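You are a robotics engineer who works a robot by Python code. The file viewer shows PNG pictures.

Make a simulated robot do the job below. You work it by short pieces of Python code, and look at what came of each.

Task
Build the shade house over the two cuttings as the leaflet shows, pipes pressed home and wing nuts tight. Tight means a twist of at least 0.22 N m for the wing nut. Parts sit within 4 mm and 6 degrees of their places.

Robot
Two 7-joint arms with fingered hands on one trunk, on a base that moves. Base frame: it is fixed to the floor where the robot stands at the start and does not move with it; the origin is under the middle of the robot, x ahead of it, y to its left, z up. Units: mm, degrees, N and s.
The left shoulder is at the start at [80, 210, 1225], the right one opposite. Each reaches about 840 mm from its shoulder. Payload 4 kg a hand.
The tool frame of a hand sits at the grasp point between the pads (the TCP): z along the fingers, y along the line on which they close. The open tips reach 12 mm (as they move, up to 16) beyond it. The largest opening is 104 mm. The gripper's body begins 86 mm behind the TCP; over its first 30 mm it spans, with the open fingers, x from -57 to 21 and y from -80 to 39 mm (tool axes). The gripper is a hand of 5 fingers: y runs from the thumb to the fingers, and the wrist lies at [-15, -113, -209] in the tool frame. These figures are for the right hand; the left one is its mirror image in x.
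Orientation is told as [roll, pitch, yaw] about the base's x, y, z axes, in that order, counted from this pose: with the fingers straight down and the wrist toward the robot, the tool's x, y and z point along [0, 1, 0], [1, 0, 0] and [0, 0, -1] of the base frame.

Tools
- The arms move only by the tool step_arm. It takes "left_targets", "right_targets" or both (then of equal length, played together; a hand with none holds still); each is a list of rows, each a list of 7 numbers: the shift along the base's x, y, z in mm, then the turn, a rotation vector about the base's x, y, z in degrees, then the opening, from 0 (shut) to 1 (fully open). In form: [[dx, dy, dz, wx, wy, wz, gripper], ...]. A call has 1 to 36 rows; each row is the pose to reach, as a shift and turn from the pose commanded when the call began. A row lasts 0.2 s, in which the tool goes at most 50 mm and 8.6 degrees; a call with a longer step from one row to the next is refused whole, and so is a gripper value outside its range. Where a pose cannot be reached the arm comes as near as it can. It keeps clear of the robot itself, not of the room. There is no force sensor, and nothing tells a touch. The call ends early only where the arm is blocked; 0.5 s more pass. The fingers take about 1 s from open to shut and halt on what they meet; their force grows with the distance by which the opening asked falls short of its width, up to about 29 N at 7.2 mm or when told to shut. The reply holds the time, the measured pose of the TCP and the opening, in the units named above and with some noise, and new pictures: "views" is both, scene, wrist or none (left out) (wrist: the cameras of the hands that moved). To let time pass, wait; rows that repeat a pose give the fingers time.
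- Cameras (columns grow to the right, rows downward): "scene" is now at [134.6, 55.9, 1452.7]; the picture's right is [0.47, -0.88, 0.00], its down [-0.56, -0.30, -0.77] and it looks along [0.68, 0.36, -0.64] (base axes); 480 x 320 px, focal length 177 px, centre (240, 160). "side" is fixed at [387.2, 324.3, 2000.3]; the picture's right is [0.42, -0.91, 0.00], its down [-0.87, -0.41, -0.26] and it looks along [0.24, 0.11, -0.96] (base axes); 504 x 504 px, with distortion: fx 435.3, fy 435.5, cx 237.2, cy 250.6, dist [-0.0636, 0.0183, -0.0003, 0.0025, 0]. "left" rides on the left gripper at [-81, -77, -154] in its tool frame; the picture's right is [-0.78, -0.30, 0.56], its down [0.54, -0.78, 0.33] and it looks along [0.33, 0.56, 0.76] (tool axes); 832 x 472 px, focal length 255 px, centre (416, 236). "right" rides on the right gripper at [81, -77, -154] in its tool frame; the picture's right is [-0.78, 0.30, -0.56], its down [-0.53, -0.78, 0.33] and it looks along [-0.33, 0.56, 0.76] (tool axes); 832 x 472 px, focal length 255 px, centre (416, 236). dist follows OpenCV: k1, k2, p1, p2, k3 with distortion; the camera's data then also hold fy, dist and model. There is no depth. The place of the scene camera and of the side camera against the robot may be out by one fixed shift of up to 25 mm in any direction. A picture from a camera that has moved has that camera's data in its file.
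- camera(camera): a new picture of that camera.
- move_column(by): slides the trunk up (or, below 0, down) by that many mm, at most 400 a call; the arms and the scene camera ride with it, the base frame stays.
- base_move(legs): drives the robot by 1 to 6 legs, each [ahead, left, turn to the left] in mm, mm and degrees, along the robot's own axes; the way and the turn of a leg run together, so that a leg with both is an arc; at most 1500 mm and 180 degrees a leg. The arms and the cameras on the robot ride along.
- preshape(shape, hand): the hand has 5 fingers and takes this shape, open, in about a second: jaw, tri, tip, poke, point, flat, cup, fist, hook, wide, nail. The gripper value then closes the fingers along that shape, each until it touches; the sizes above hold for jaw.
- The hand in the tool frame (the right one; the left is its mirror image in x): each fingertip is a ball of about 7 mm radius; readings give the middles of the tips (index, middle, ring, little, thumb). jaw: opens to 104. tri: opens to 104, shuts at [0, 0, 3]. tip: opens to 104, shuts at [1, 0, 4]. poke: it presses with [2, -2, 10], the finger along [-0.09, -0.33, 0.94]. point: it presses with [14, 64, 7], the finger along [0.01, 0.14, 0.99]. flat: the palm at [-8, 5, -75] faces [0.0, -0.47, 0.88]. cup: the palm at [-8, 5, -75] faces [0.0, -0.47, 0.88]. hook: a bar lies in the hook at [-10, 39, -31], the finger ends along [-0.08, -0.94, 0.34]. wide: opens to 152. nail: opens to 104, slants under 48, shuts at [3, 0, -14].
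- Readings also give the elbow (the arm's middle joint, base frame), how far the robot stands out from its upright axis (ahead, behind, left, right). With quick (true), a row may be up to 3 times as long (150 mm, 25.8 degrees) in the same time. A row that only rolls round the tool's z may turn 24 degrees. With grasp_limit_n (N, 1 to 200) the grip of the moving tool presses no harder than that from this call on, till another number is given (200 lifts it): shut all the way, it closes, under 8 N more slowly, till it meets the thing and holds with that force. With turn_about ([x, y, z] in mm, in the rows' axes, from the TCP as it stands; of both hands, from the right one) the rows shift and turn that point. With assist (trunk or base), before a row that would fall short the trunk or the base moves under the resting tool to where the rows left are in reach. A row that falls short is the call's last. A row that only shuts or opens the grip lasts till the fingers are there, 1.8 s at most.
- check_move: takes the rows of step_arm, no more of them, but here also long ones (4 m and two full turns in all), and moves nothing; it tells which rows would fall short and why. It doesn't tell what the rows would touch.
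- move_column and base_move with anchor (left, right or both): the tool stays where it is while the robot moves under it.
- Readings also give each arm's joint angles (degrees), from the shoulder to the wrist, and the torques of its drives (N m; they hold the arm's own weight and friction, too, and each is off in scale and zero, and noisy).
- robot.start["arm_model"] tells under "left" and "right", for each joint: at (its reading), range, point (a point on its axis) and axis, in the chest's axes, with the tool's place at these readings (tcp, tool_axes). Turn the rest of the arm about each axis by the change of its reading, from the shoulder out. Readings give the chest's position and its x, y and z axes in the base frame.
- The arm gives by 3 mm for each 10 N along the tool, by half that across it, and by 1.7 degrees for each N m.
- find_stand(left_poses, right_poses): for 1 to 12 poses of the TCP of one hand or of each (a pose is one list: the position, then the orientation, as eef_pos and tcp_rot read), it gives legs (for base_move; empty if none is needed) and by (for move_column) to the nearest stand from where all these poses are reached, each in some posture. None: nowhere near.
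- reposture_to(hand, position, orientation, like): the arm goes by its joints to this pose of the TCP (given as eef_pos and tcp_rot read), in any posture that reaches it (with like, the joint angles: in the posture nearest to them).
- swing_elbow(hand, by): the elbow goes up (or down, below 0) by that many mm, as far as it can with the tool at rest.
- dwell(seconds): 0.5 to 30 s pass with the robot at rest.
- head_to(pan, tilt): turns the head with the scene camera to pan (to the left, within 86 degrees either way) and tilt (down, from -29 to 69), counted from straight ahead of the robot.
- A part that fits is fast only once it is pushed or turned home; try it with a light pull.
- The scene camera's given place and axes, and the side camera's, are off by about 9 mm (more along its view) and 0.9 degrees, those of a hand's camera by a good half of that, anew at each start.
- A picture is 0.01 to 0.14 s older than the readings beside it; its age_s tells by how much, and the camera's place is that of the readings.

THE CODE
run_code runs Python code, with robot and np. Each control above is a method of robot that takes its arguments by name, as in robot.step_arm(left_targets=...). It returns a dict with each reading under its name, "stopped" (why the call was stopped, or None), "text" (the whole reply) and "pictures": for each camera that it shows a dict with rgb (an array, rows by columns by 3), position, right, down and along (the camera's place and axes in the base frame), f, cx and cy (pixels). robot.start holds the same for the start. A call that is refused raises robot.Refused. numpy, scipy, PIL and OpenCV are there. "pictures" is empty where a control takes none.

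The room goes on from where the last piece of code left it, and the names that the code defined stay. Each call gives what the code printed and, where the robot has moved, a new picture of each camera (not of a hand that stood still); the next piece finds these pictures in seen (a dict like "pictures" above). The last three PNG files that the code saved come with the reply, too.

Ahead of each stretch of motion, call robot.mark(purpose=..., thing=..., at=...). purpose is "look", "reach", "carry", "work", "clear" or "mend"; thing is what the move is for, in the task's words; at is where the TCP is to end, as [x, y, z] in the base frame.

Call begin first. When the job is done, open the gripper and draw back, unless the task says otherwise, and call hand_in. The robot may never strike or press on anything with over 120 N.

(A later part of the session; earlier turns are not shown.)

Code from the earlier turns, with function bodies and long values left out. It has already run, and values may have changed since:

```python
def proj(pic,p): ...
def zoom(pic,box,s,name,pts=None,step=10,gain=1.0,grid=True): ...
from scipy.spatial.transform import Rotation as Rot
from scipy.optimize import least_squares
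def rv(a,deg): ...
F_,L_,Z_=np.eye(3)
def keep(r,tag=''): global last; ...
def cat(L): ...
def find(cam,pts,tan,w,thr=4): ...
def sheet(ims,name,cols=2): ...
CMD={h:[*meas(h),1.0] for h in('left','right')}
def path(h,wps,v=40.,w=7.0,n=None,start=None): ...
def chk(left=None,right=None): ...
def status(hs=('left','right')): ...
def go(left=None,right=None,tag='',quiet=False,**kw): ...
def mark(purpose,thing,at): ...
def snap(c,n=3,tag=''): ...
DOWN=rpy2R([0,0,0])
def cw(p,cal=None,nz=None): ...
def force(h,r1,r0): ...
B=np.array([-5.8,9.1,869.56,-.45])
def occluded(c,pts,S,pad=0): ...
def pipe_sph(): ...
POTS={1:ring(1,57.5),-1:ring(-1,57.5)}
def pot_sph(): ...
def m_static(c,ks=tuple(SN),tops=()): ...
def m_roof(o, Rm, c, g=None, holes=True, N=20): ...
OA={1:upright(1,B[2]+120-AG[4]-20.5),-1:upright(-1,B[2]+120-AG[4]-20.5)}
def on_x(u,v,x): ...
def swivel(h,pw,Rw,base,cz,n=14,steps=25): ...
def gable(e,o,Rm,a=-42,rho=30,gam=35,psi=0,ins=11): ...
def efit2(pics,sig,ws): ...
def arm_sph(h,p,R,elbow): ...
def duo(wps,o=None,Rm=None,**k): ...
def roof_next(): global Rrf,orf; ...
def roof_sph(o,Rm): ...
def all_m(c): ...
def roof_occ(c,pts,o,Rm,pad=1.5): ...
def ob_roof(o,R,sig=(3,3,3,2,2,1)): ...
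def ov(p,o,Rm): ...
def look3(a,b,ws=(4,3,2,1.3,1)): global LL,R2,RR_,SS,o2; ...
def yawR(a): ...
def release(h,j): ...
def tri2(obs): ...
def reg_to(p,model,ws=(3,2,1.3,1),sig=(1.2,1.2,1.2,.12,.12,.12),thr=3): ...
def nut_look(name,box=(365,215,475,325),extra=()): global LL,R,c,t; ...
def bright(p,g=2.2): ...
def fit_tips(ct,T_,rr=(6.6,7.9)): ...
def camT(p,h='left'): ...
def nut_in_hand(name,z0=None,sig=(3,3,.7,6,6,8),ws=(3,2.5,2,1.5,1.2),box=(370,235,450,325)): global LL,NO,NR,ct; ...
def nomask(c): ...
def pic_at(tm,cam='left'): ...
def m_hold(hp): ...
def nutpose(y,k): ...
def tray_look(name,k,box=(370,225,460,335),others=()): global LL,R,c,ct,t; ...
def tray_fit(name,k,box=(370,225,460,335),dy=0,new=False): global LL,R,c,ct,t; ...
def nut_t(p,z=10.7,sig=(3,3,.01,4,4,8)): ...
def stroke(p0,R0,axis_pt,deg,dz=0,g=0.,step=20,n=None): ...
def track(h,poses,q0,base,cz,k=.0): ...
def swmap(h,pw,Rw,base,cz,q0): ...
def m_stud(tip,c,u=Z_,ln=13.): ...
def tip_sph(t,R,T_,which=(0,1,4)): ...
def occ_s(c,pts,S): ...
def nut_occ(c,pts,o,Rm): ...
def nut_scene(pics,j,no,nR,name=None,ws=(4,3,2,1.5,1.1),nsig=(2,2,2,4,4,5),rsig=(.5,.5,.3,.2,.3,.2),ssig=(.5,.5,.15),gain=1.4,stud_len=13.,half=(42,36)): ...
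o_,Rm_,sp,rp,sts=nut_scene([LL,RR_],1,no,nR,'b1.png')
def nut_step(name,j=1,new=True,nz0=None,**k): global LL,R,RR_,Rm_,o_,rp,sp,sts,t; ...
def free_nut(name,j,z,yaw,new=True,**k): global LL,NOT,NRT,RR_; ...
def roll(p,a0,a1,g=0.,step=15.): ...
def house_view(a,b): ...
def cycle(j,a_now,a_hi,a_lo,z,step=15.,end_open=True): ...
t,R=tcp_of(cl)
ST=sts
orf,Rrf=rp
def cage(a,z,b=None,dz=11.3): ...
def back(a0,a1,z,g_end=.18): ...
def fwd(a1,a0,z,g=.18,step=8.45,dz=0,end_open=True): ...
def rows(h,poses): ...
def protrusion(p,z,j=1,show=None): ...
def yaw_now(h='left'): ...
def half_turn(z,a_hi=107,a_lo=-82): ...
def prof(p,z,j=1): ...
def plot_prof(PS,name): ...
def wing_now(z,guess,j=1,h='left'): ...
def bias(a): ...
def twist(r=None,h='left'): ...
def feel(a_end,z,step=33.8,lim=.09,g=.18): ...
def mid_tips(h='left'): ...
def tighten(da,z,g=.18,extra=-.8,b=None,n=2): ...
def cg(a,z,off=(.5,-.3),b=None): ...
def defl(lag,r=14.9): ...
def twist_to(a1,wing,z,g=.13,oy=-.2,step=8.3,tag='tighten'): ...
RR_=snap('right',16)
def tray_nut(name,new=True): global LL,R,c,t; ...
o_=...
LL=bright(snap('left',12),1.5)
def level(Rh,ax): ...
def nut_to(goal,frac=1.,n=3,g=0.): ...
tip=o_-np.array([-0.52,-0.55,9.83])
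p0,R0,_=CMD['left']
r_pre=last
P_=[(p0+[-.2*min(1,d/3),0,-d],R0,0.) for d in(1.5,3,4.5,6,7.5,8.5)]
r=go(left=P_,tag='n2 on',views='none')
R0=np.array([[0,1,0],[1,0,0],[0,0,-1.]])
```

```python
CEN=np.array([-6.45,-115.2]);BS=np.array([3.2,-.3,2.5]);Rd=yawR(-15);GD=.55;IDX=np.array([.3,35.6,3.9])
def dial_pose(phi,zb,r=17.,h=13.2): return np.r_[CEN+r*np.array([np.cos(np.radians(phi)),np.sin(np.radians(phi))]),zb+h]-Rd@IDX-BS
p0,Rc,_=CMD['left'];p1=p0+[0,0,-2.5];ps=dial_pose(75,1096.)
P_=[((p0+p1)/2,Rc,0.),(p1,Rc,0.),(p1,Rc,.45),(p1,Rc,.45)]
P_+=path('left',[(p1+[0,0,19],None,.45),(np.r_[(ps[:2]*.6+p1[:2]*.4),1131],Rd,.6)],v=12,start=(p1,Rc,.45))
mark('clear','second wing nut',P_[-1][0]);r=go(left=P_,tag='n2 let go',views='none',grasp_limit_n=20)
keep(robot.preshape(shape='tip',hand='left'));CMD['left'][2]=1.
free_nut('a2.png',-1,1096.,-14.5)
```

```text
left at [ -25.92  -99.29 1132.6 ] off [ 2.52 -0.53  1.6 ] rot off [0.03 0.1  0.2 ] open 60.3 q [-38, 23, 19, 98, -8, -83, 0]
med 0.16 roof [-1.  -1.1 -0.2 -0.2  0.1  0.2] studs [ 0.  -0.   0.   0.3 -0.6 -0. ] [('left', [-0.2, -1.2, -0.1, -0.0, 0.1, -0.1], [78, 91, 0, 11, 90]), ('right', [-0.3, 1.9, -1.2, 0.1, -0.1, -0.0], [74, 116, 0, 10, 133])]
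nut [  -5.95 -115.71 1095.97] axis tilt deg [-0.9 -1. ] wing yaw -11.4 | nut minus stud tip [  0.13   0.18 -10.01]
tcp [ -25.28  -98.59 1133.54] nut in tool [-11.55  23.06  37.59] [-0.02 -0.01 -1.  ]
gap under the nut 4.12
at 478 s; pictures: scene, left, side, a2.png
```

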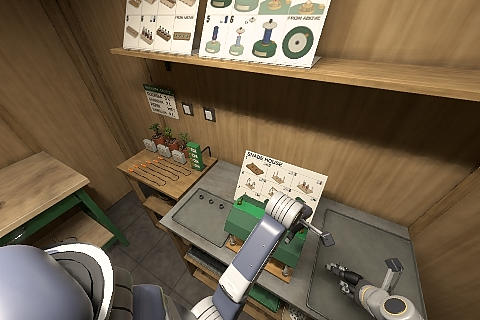

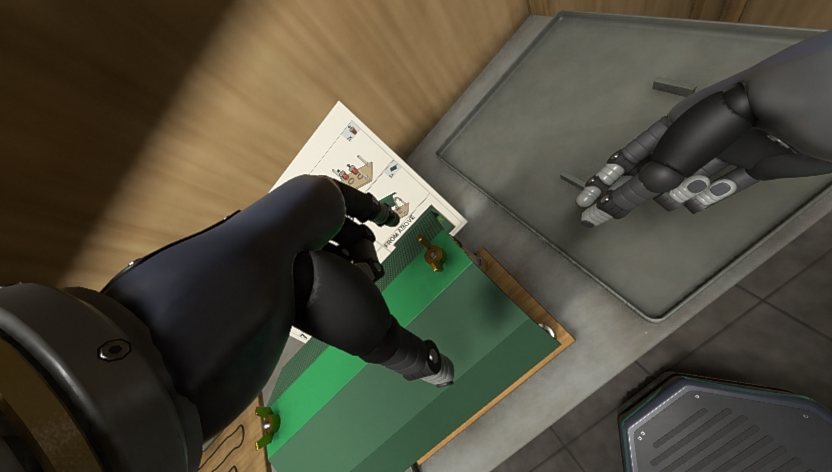

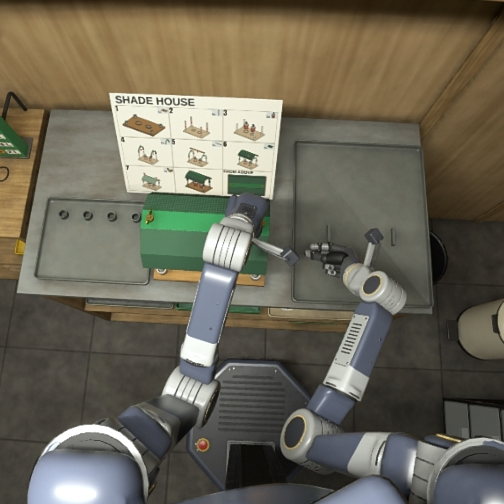

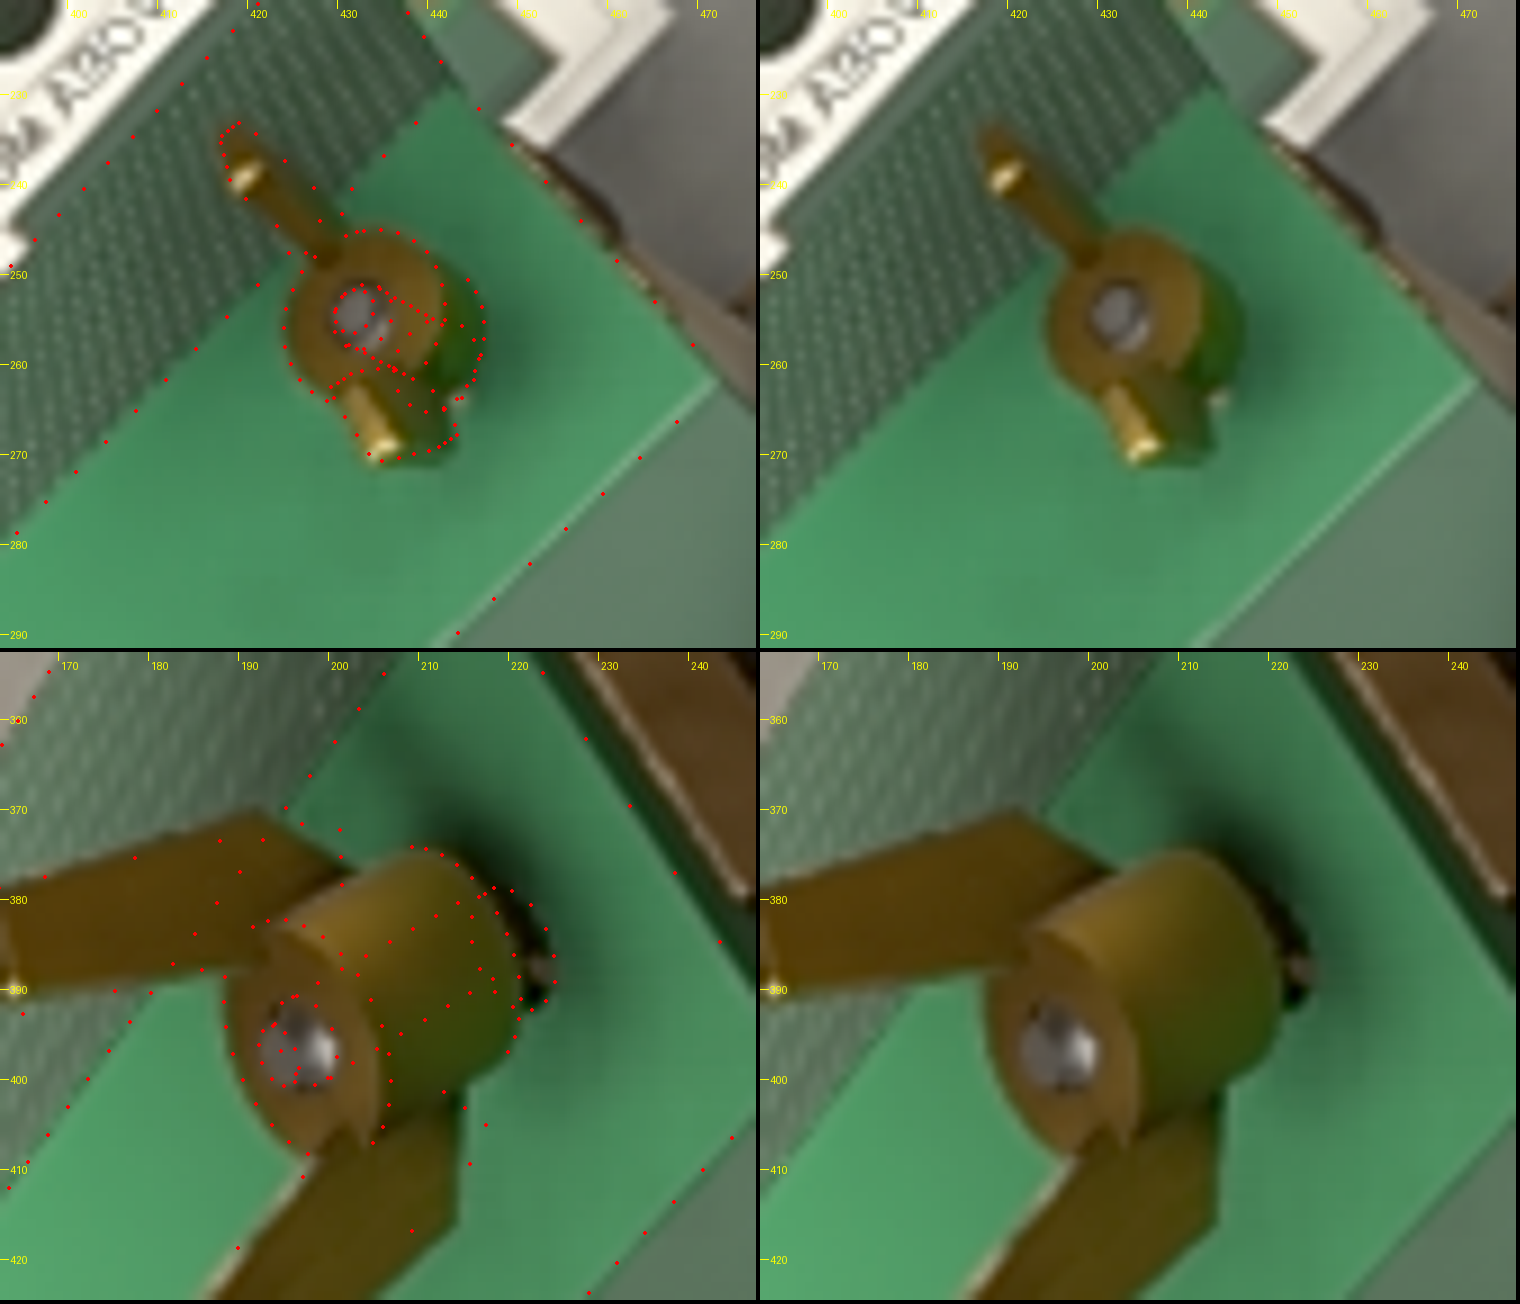

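```python
RR0=RR_;CEN=np.array([-6.1,-115.5]);BS=np.array([3.2,0.,2.5])
def dial(f0,f1,z0,z1,step=20.,r=17.):
    n=int(np.ceil(abs(f1-f0)/step));return [(dial_pose(f0+(f1-f0)*k/n,z0+(z1-z0)*k/n,r),Rd,GD) for k in range(1,n+1)]
p0=CMD['left'][0];ps=dial_pose(75,1096.,18.5)
P_=[(np.r_[p0[:2]+(ps[:2]-p0[:2])*f,p0[2]+(ps[2]-p0[2])*fz],Rd,GD) for f,fz in((.4,.03),(.85,.12),(1,.35),(1,.65),(1,.9))]
P_+=[(dial_pose(68,1096.,18),Rd,GD),(dial_pose(55,1096.,17.5),Rd,GD)]+dial(55,-345,1096.,1095.2)
mark('work','second wing nut',P_[-1][0]+BS);r=go(left=P_,tag='dial1',views='none')
print(r['left_fingertips'][0],r['left_joint torques'])
free_nut('a1.png',-1,1095.2,-15)
print('tip from the stud',(t+R@np.array(r['left_fingertips'][0])-o_))
```

```text
left at [ -25.91  -98.75 1114.  ] off [1.43 3.42 4.2 ] rot off [ 0.1  -0.03  0.4 ] open 52.8 q [-39, 22, 20, 96, -9, -80, 0]
[1.9, 32.5, 4.4] [0.12, 10.05, -1.28, 4.11, 1.17, 1.23, 0.3]
med 0.22 roof [-3.  -2.   0.1  0.1  0.4  0.2] studs [ 0.  -0.  -0.  -3.1 -3.1 -0. ] [('left', [0.0, 0.8, -0.3, 0.0, 0.1, 0.1], [32, 46, 0, 2, 56]), ('right', [-1.3, 3.3, 0.5, -0.1, 0.2, -0.2], [23, 24, 0, 6, 81])]
nut [  -8.1  -114.9  1094.91] axis tilt deg [ 0.  -0.1] wing yaw -14.4 | nut minus stud tip [  1.43   3.43 -11.05]
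tcp [ -24.61  -98.66 1114.81] nut in tool [-11.57  20.04  19.92] [-0.  0. -1.]
gap under the nut 3.42
tip from the stud [15.43  9.92 15.53]
at 485 s; pictures: scene, left, side, a1.png
```

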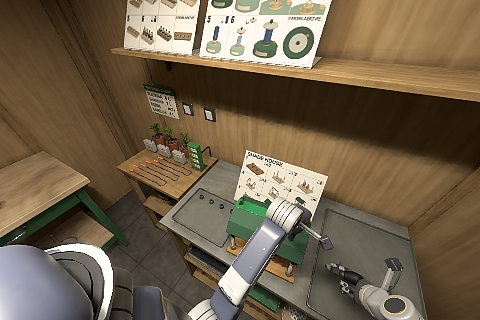

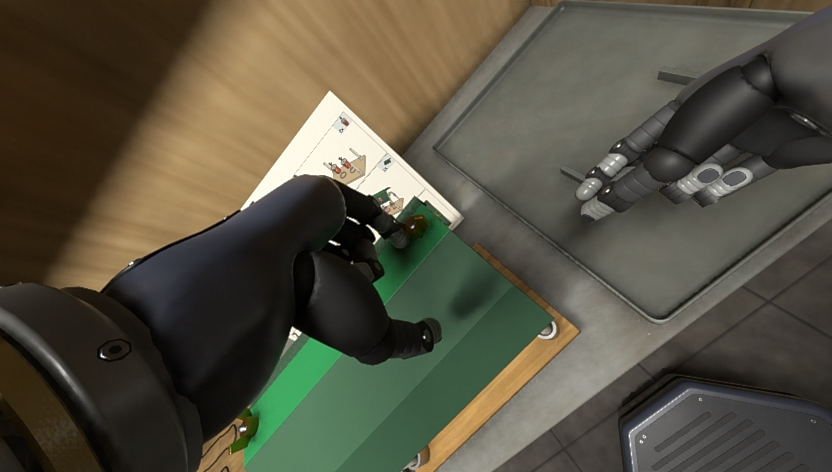

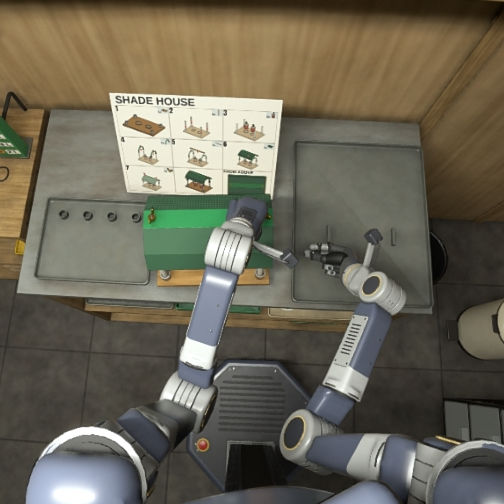

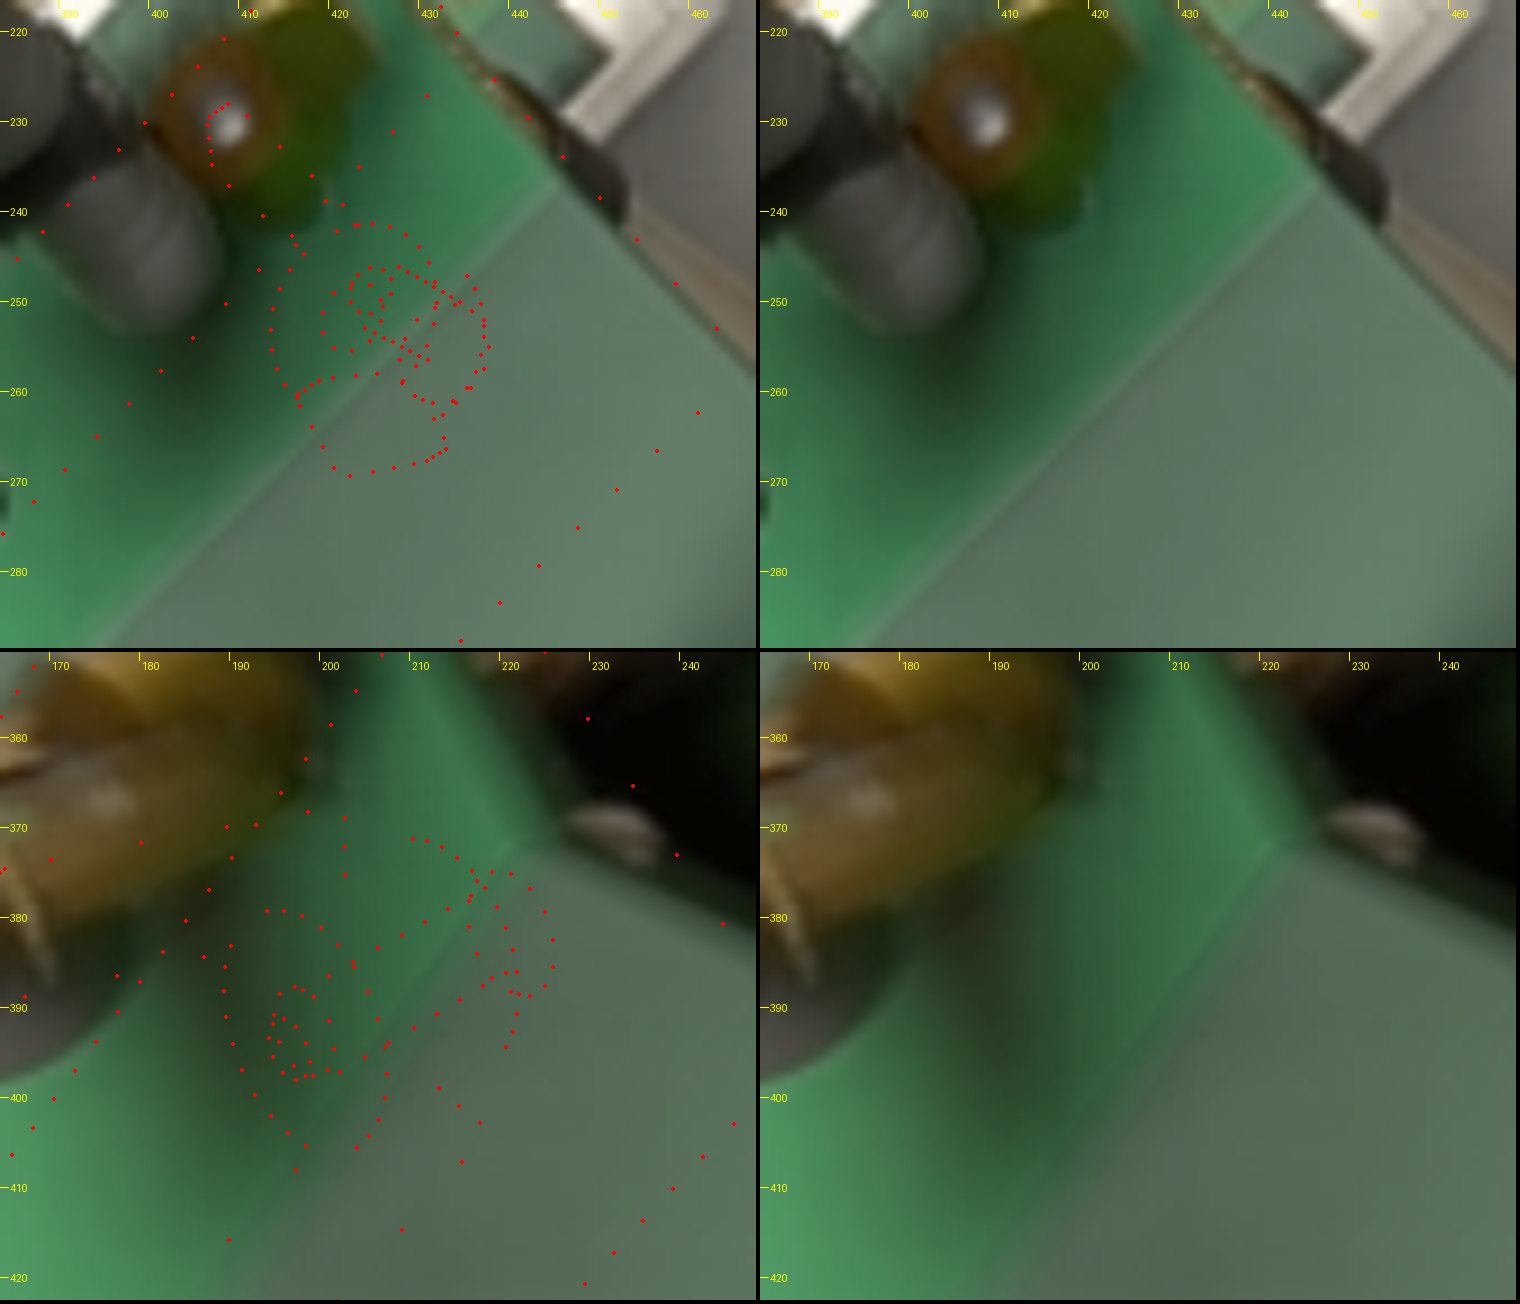

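```python
LL=snap('left',8);RR_=snap('right',8);SS=snap('side',8)
print(force('left',r,r_pre),last['time'])
zoom(RR_,(60,190,460,472),3.6,'a1.png',gain=1.6,step=20)
zoom(LL,(220,140,620,472),3.6,'a2.png',gain=1.5,step=20)
zoom(SS,(120,170,320,310),7,'a3.png',gain=1.2,step=20)
```

```text
[ 5.7  -6.5  -7.48] 484.1
at 486 s; pictures: a1.png, a2.png, a3.png
```

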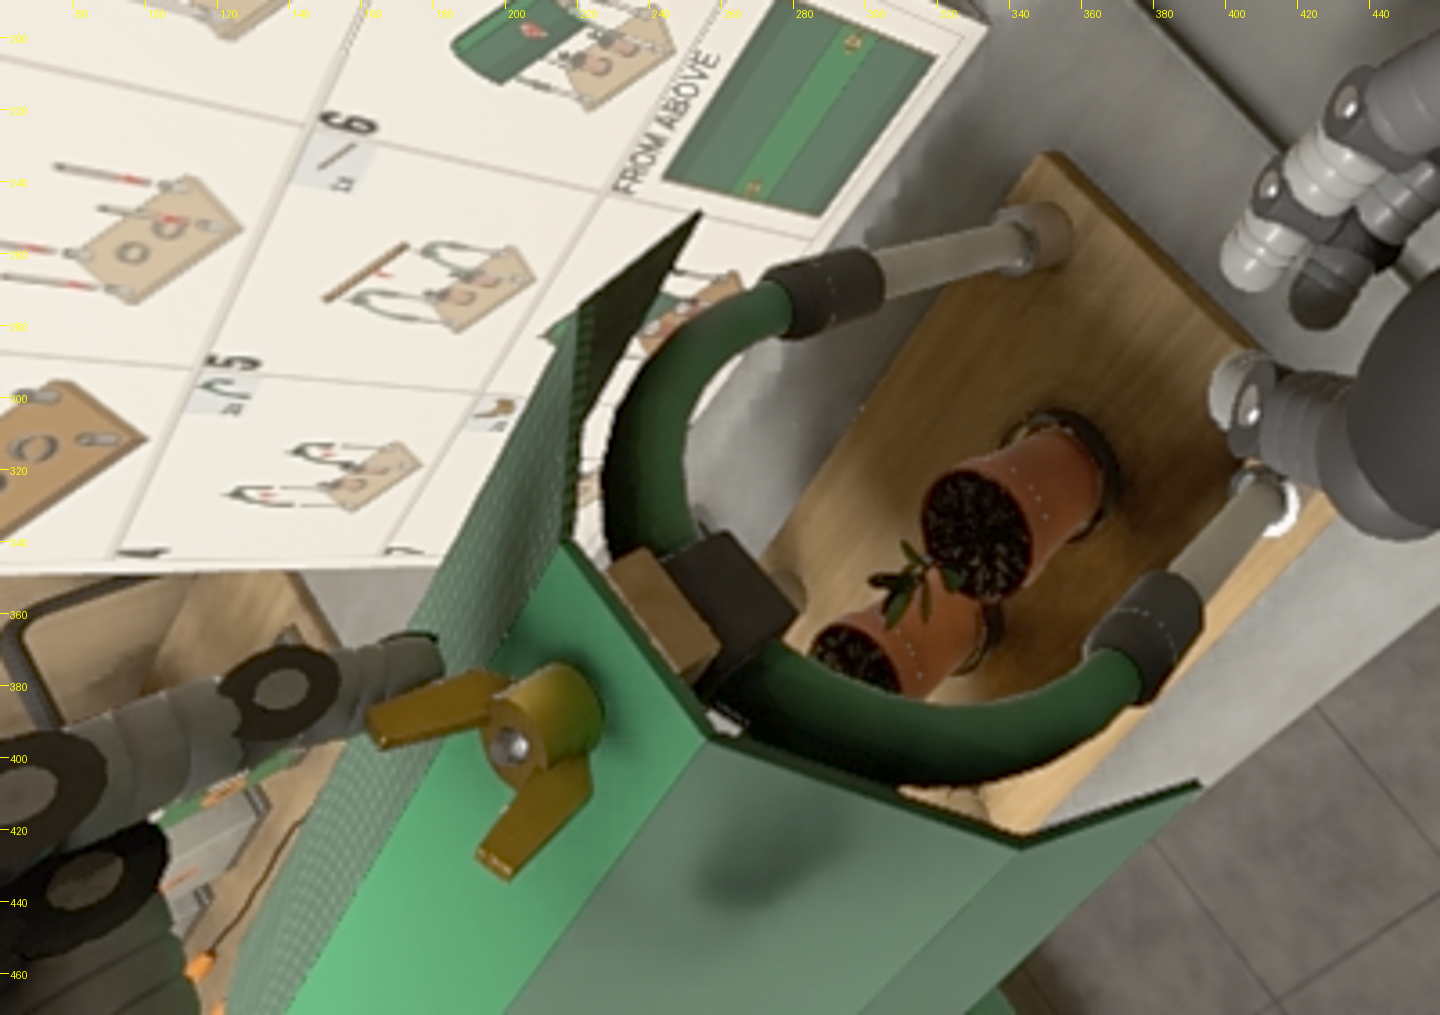

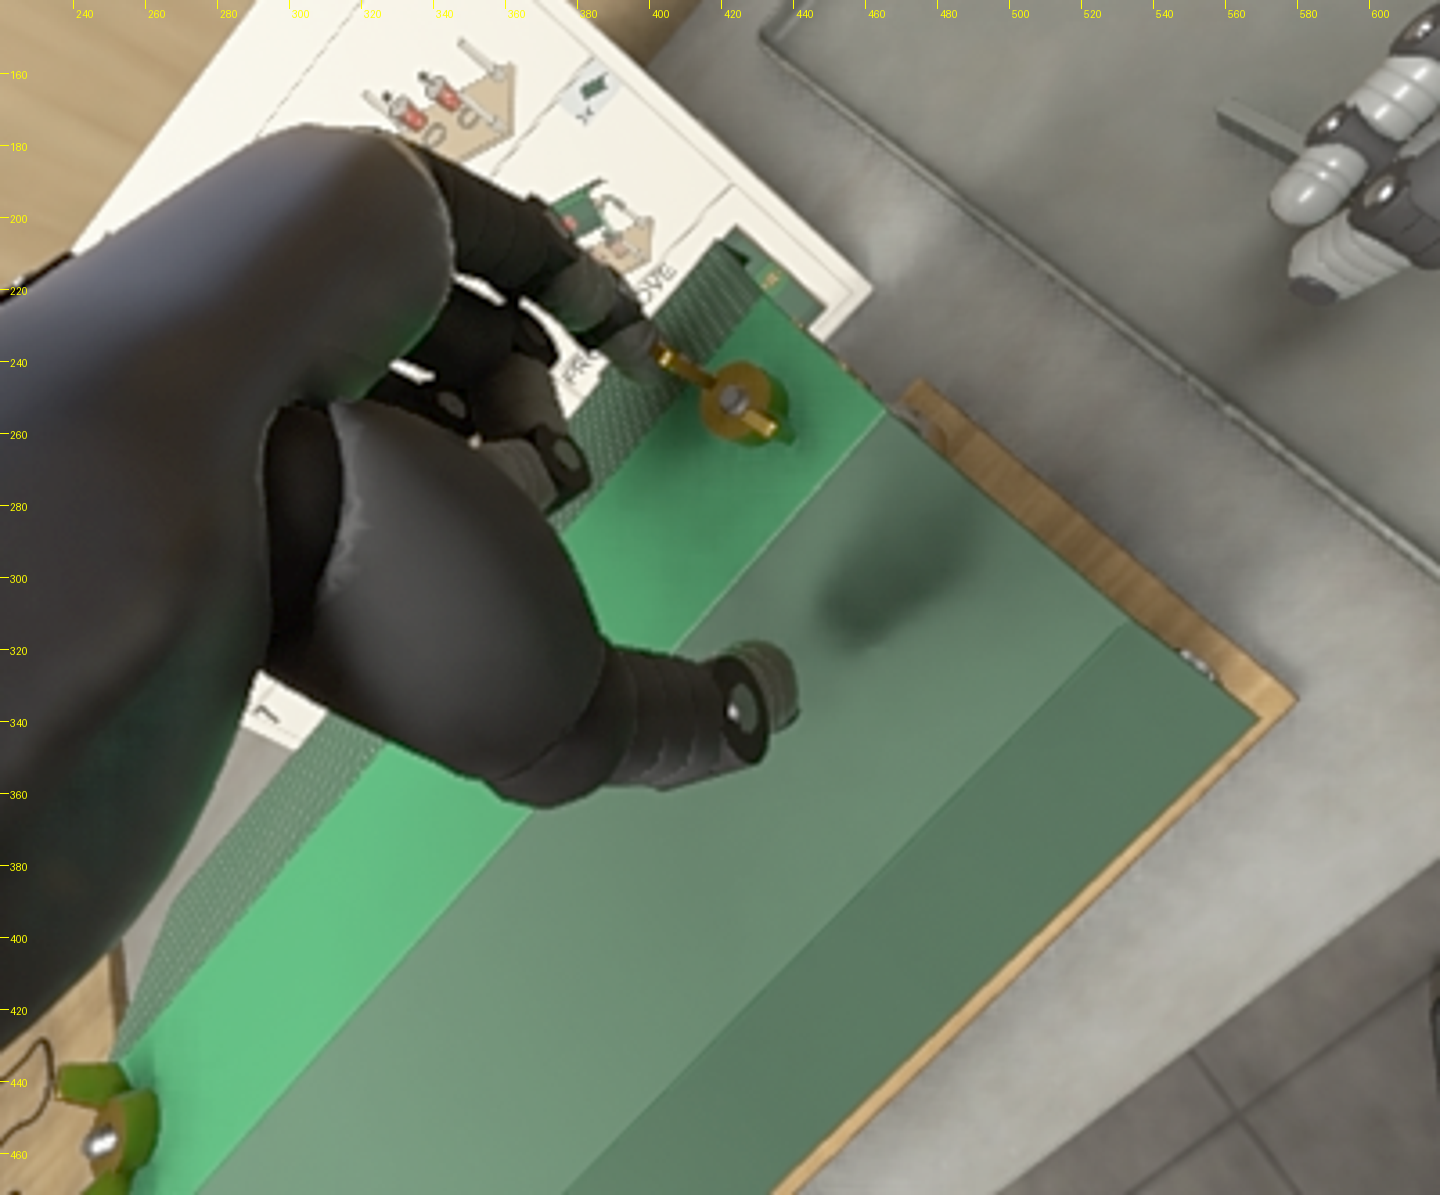

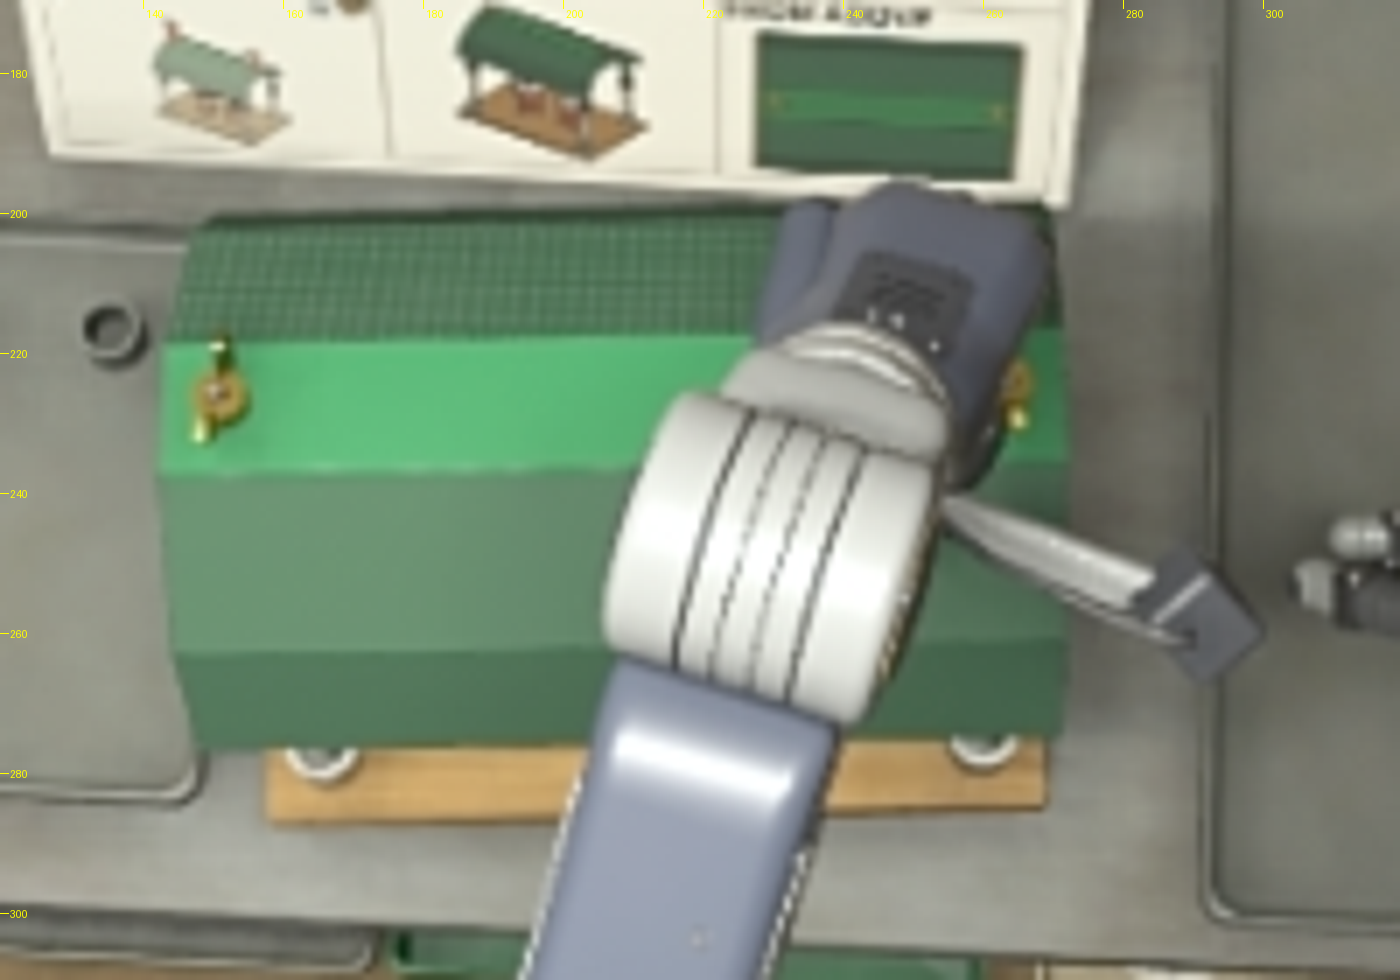

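```python
B_old=B.copy();POTS_old={k:v.copy() for k,v in POTS.items()};OA_old={k:(v[0].copy(),v[1].copy()) for k,v in OA.items()};orf_old,Rrf_old=orf.copy(),Rrf.copy();ST_old={k:v.copy() for k,v in ST.items()}
def set_board(d):
    global B,orf,Rrf
    Q=rv(Z_,d[2]);c0_=np.r_[B_old[:2],0];f=lambda p:c0_+Q@(p-c0_)+[d[0],d[1],0]
    B=B_old+[d[0],d[1],0,d[2]]
    for k in(1,-1): POTS[k]=f(POTS_old[k]);OA[k]=(f(OA_old[k][0]),Q@OA_old[k][1]);ST[k]=f(ST_old[k])
    orf,Rrf=f(orf_old),Q@Rrf_old
RR_['nz']=RR0['nz'].copy();LL['nz']=np.zeros(6)
def top_model(c):
    return cat([m_roof(orf,Rrf,c)])
def low_model(c):
    p_,t_=m_static(c);k=~roof_occ(c,p_,orf,Rrf,2);return p_[k],t_[k]
camsN=[cw(RR_),cw(LL),cw(SS)]
bestd=None
for dF in range(-16,5,3):
  for dL in range(-9,10,3):
    for dy in(-1,1,3,5):
        set_board([dF,dL,dy]);s_=0
        for c in camsN:
            p_,t_=cat([low_model(c),top_model(c)]);e,n_,ok=find(c,p_,t_,2.,6);s_+=np.mean(ok&(np.abs(((proj(c,p_)-e)*n_).sum(1))<1.2))
        if bestd is None or s_>bestd[0]: bestd=(s_,[dF,dL,dy])
print(bestd);set_board(bestd[1])
ims=[]
for c,bx,s_ in((camsN[0],(120,200,460,472),2.4),(camsN[1],(220,180,620,472),2.2),(camsN[2],(130,185,290,300),5)):
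    ims.append(zoom(c,bx,s_,None,pts=proj(c,np.r_[low_model(c)[0],top_model(c)[0]]),gain=1.4,step=20))
sheet(ims,'a1.png')
```

```text
(np.float64(1.431531349436038), [-10, -9, 5])
at 486 s; pictures: a1.png
```

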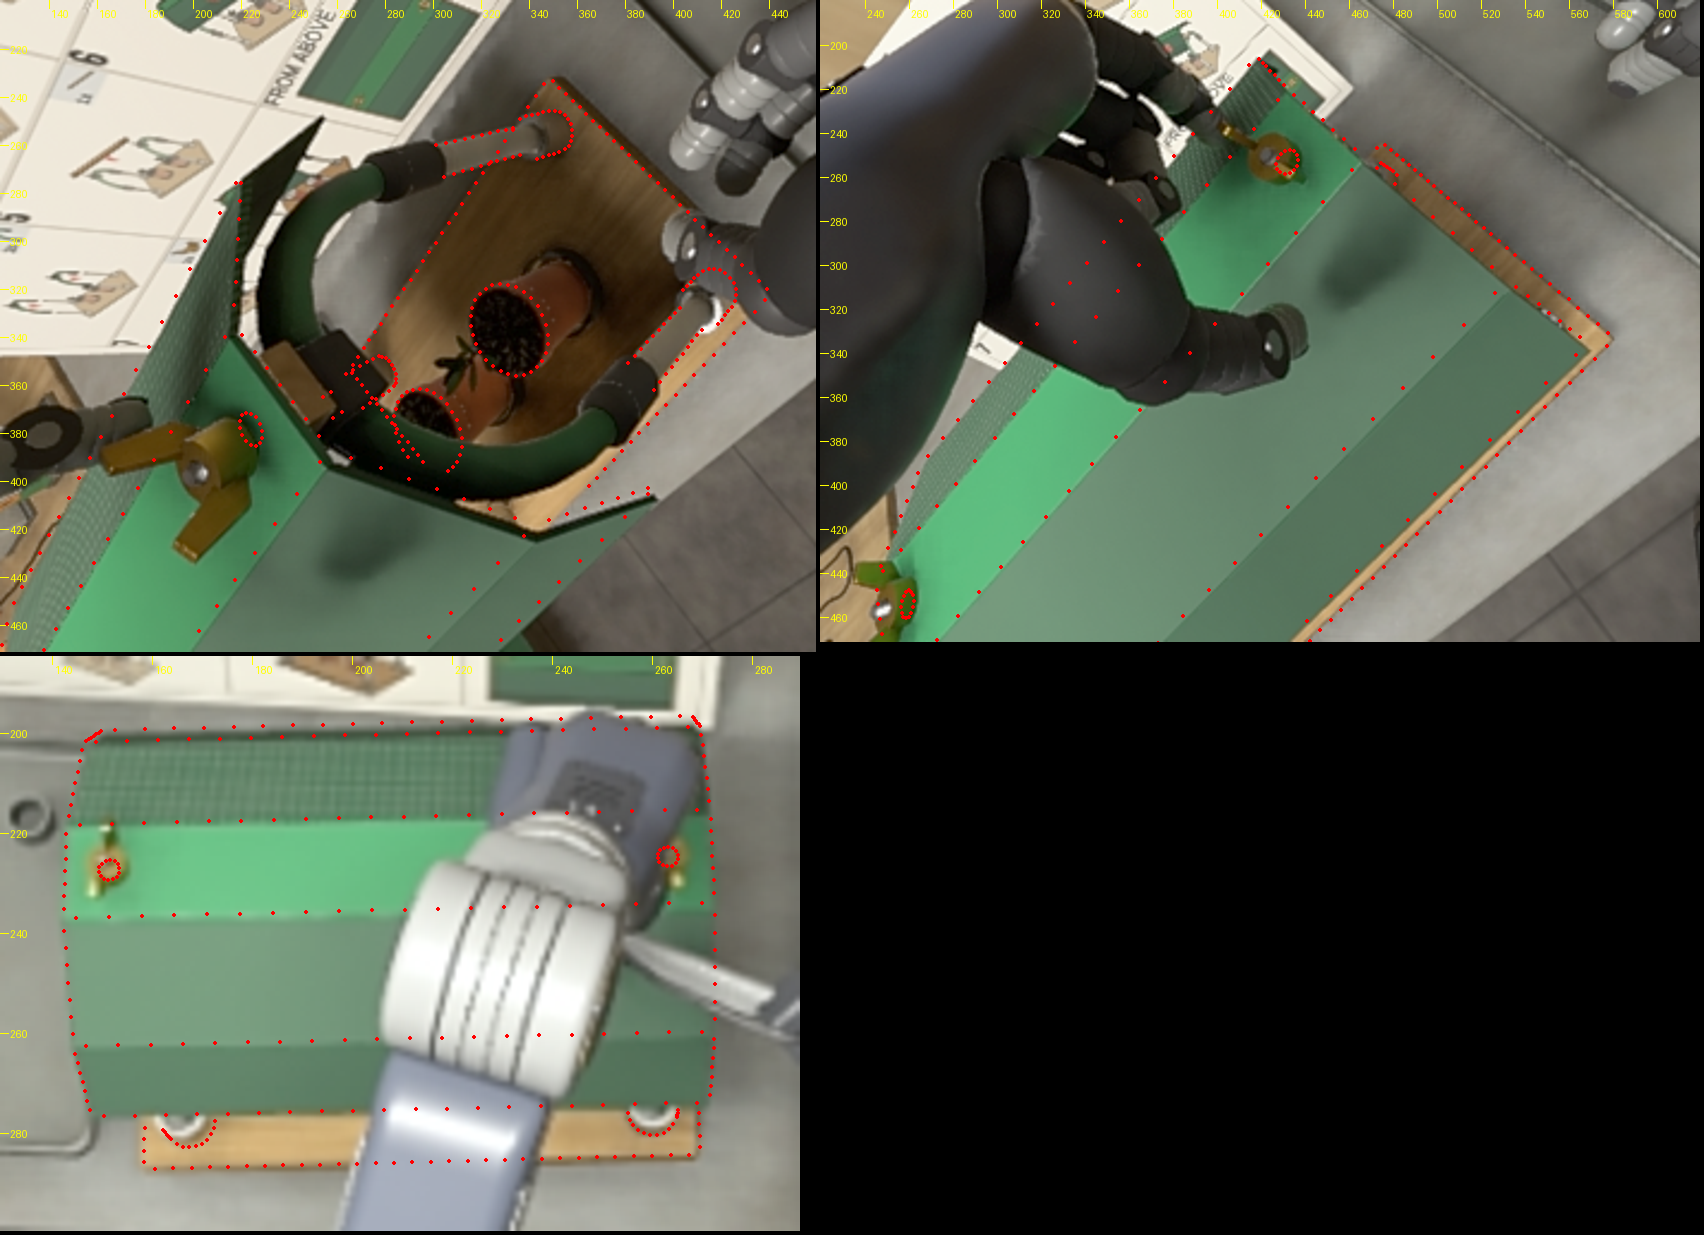

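```python
def fit_board(pics,d0,ws=(4,3,2,1.3,1)):
    x=np.r_[d0,np.zeros(6*len(pics))];nz0=[p.get('nz',np.zeros(6)).copy() for p in pics]
    sg=np.r_[[50,50,20],np.concatenate([[.7]*3+[.08]*3 if p['cam']!='left' else [1.2]*3+[.12]*3 for p in pics])]
    for w in ws:
        set_board(x[:3]);D=[];Bk=B.copy()
        for i,p in enumerate(pics):
            c=cw(p,nz=nz0[i]+x[3+6*i:9+6*i]);p_,t_=low_model(c);e,n_,ok=find(c,p_,t_,w,4)
            ok&=~occluded(c,p_,np.r_[pipe_sph(),pot_sph()]);D.append((p_[ok],e[ok],n_[ok]))
        xs=x.copy()
        def f(x):
            Q=rv(Z_,x[2]-xs[2]);c0_=np.r_[Bk[:2],0];r=[]
            for i,(p_,e,n_) in enumerate(D):
                c=cw(pics[i],nz=nz0[i]+x[3+6*i:9+6*i]);r.append(((proj(c,(p_-c0_)@Q.T+c0_+[x[0]-xs[0],x[1]-xs[1],0])-e)*n_).sum(1)/.5)
            r=np.concatenate(r);k=max(1,w*.7);return np.r_[np.sign(r)*k*np.sqrt(np.log1p((r/k)**2)),(x-np.r_[d0,np.zeros(6*len(pics))])/sg]
        s=least_squares(f,x,max_nfev=10);x=s.x
    set_board(x[:3])
    for i,p in enumerate(pics): p['nz']=nz0[i]+x[3+6*i:9+6*i]
    print('board',x[:3],'med %.2f'%(np.median(np.abs(s.fun))*.5),[len(d[0]) for d in D],x[3:].reshape(-1,6).round(2));return x[:3]
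dB=fit_board([RR_,LL,SS],np.array([-10,-9,5.]))
print(B,ST)
free_nut('a2.png',-1,1095.9,5,new=False)
print('tip from the nut',(t+R@np.array([0,35.,4])-o_))
house_view('a1.png','a4.png')
```

```text
board [-9.05 -8.37  4.73] med 0.16 [120, 64, 58] [[-0.29  0.19 -0.12 -0.02 -0.01 -0.01]
 [ 0.26 -0.04 -0.49  0.02  0.04  0.01]
 [ 0.19 -0.1  -0.02  0.02  0.05 -0.  ]]
[-14.85   0.73 869.56   4.28] {1: array([ -23.73,  125.83, 1105.63]), -1: array([  -5.18, -123.27, 1105.99])}
med 0.17 roof [-2.8 -0.7  0.2 -0.   0.   0.1] studs [ 0.8 -0.4  0.   1.  -1.7  0. ] [('left', [1.2, -0.4, 1.3, -0.1, 0.0, 0.0], [55, 89, 3, 7, 62]), ('right', [-1.1, 2.2, 0.2, 0.0, -0.0, 0.0], [51, 96, 0, 6, 122])]
nut [  -5.23 -123.65 1095.43] axis tilt deg [-2.  -4.3] wing yaw 3.3 | nut minus stud tip [ -1.07   1.3  -10.57]
tcp [ -21.72 -104.43 1110.54] nut in tool [-14.4   20.86  15.09] [-0.08 -0.02 -1.  ]
gap under the nut 3.67
tip from the nut [17.35 10.35 11.05]
at 486 s; pictures: a2.png, a1.png, a4.png
```

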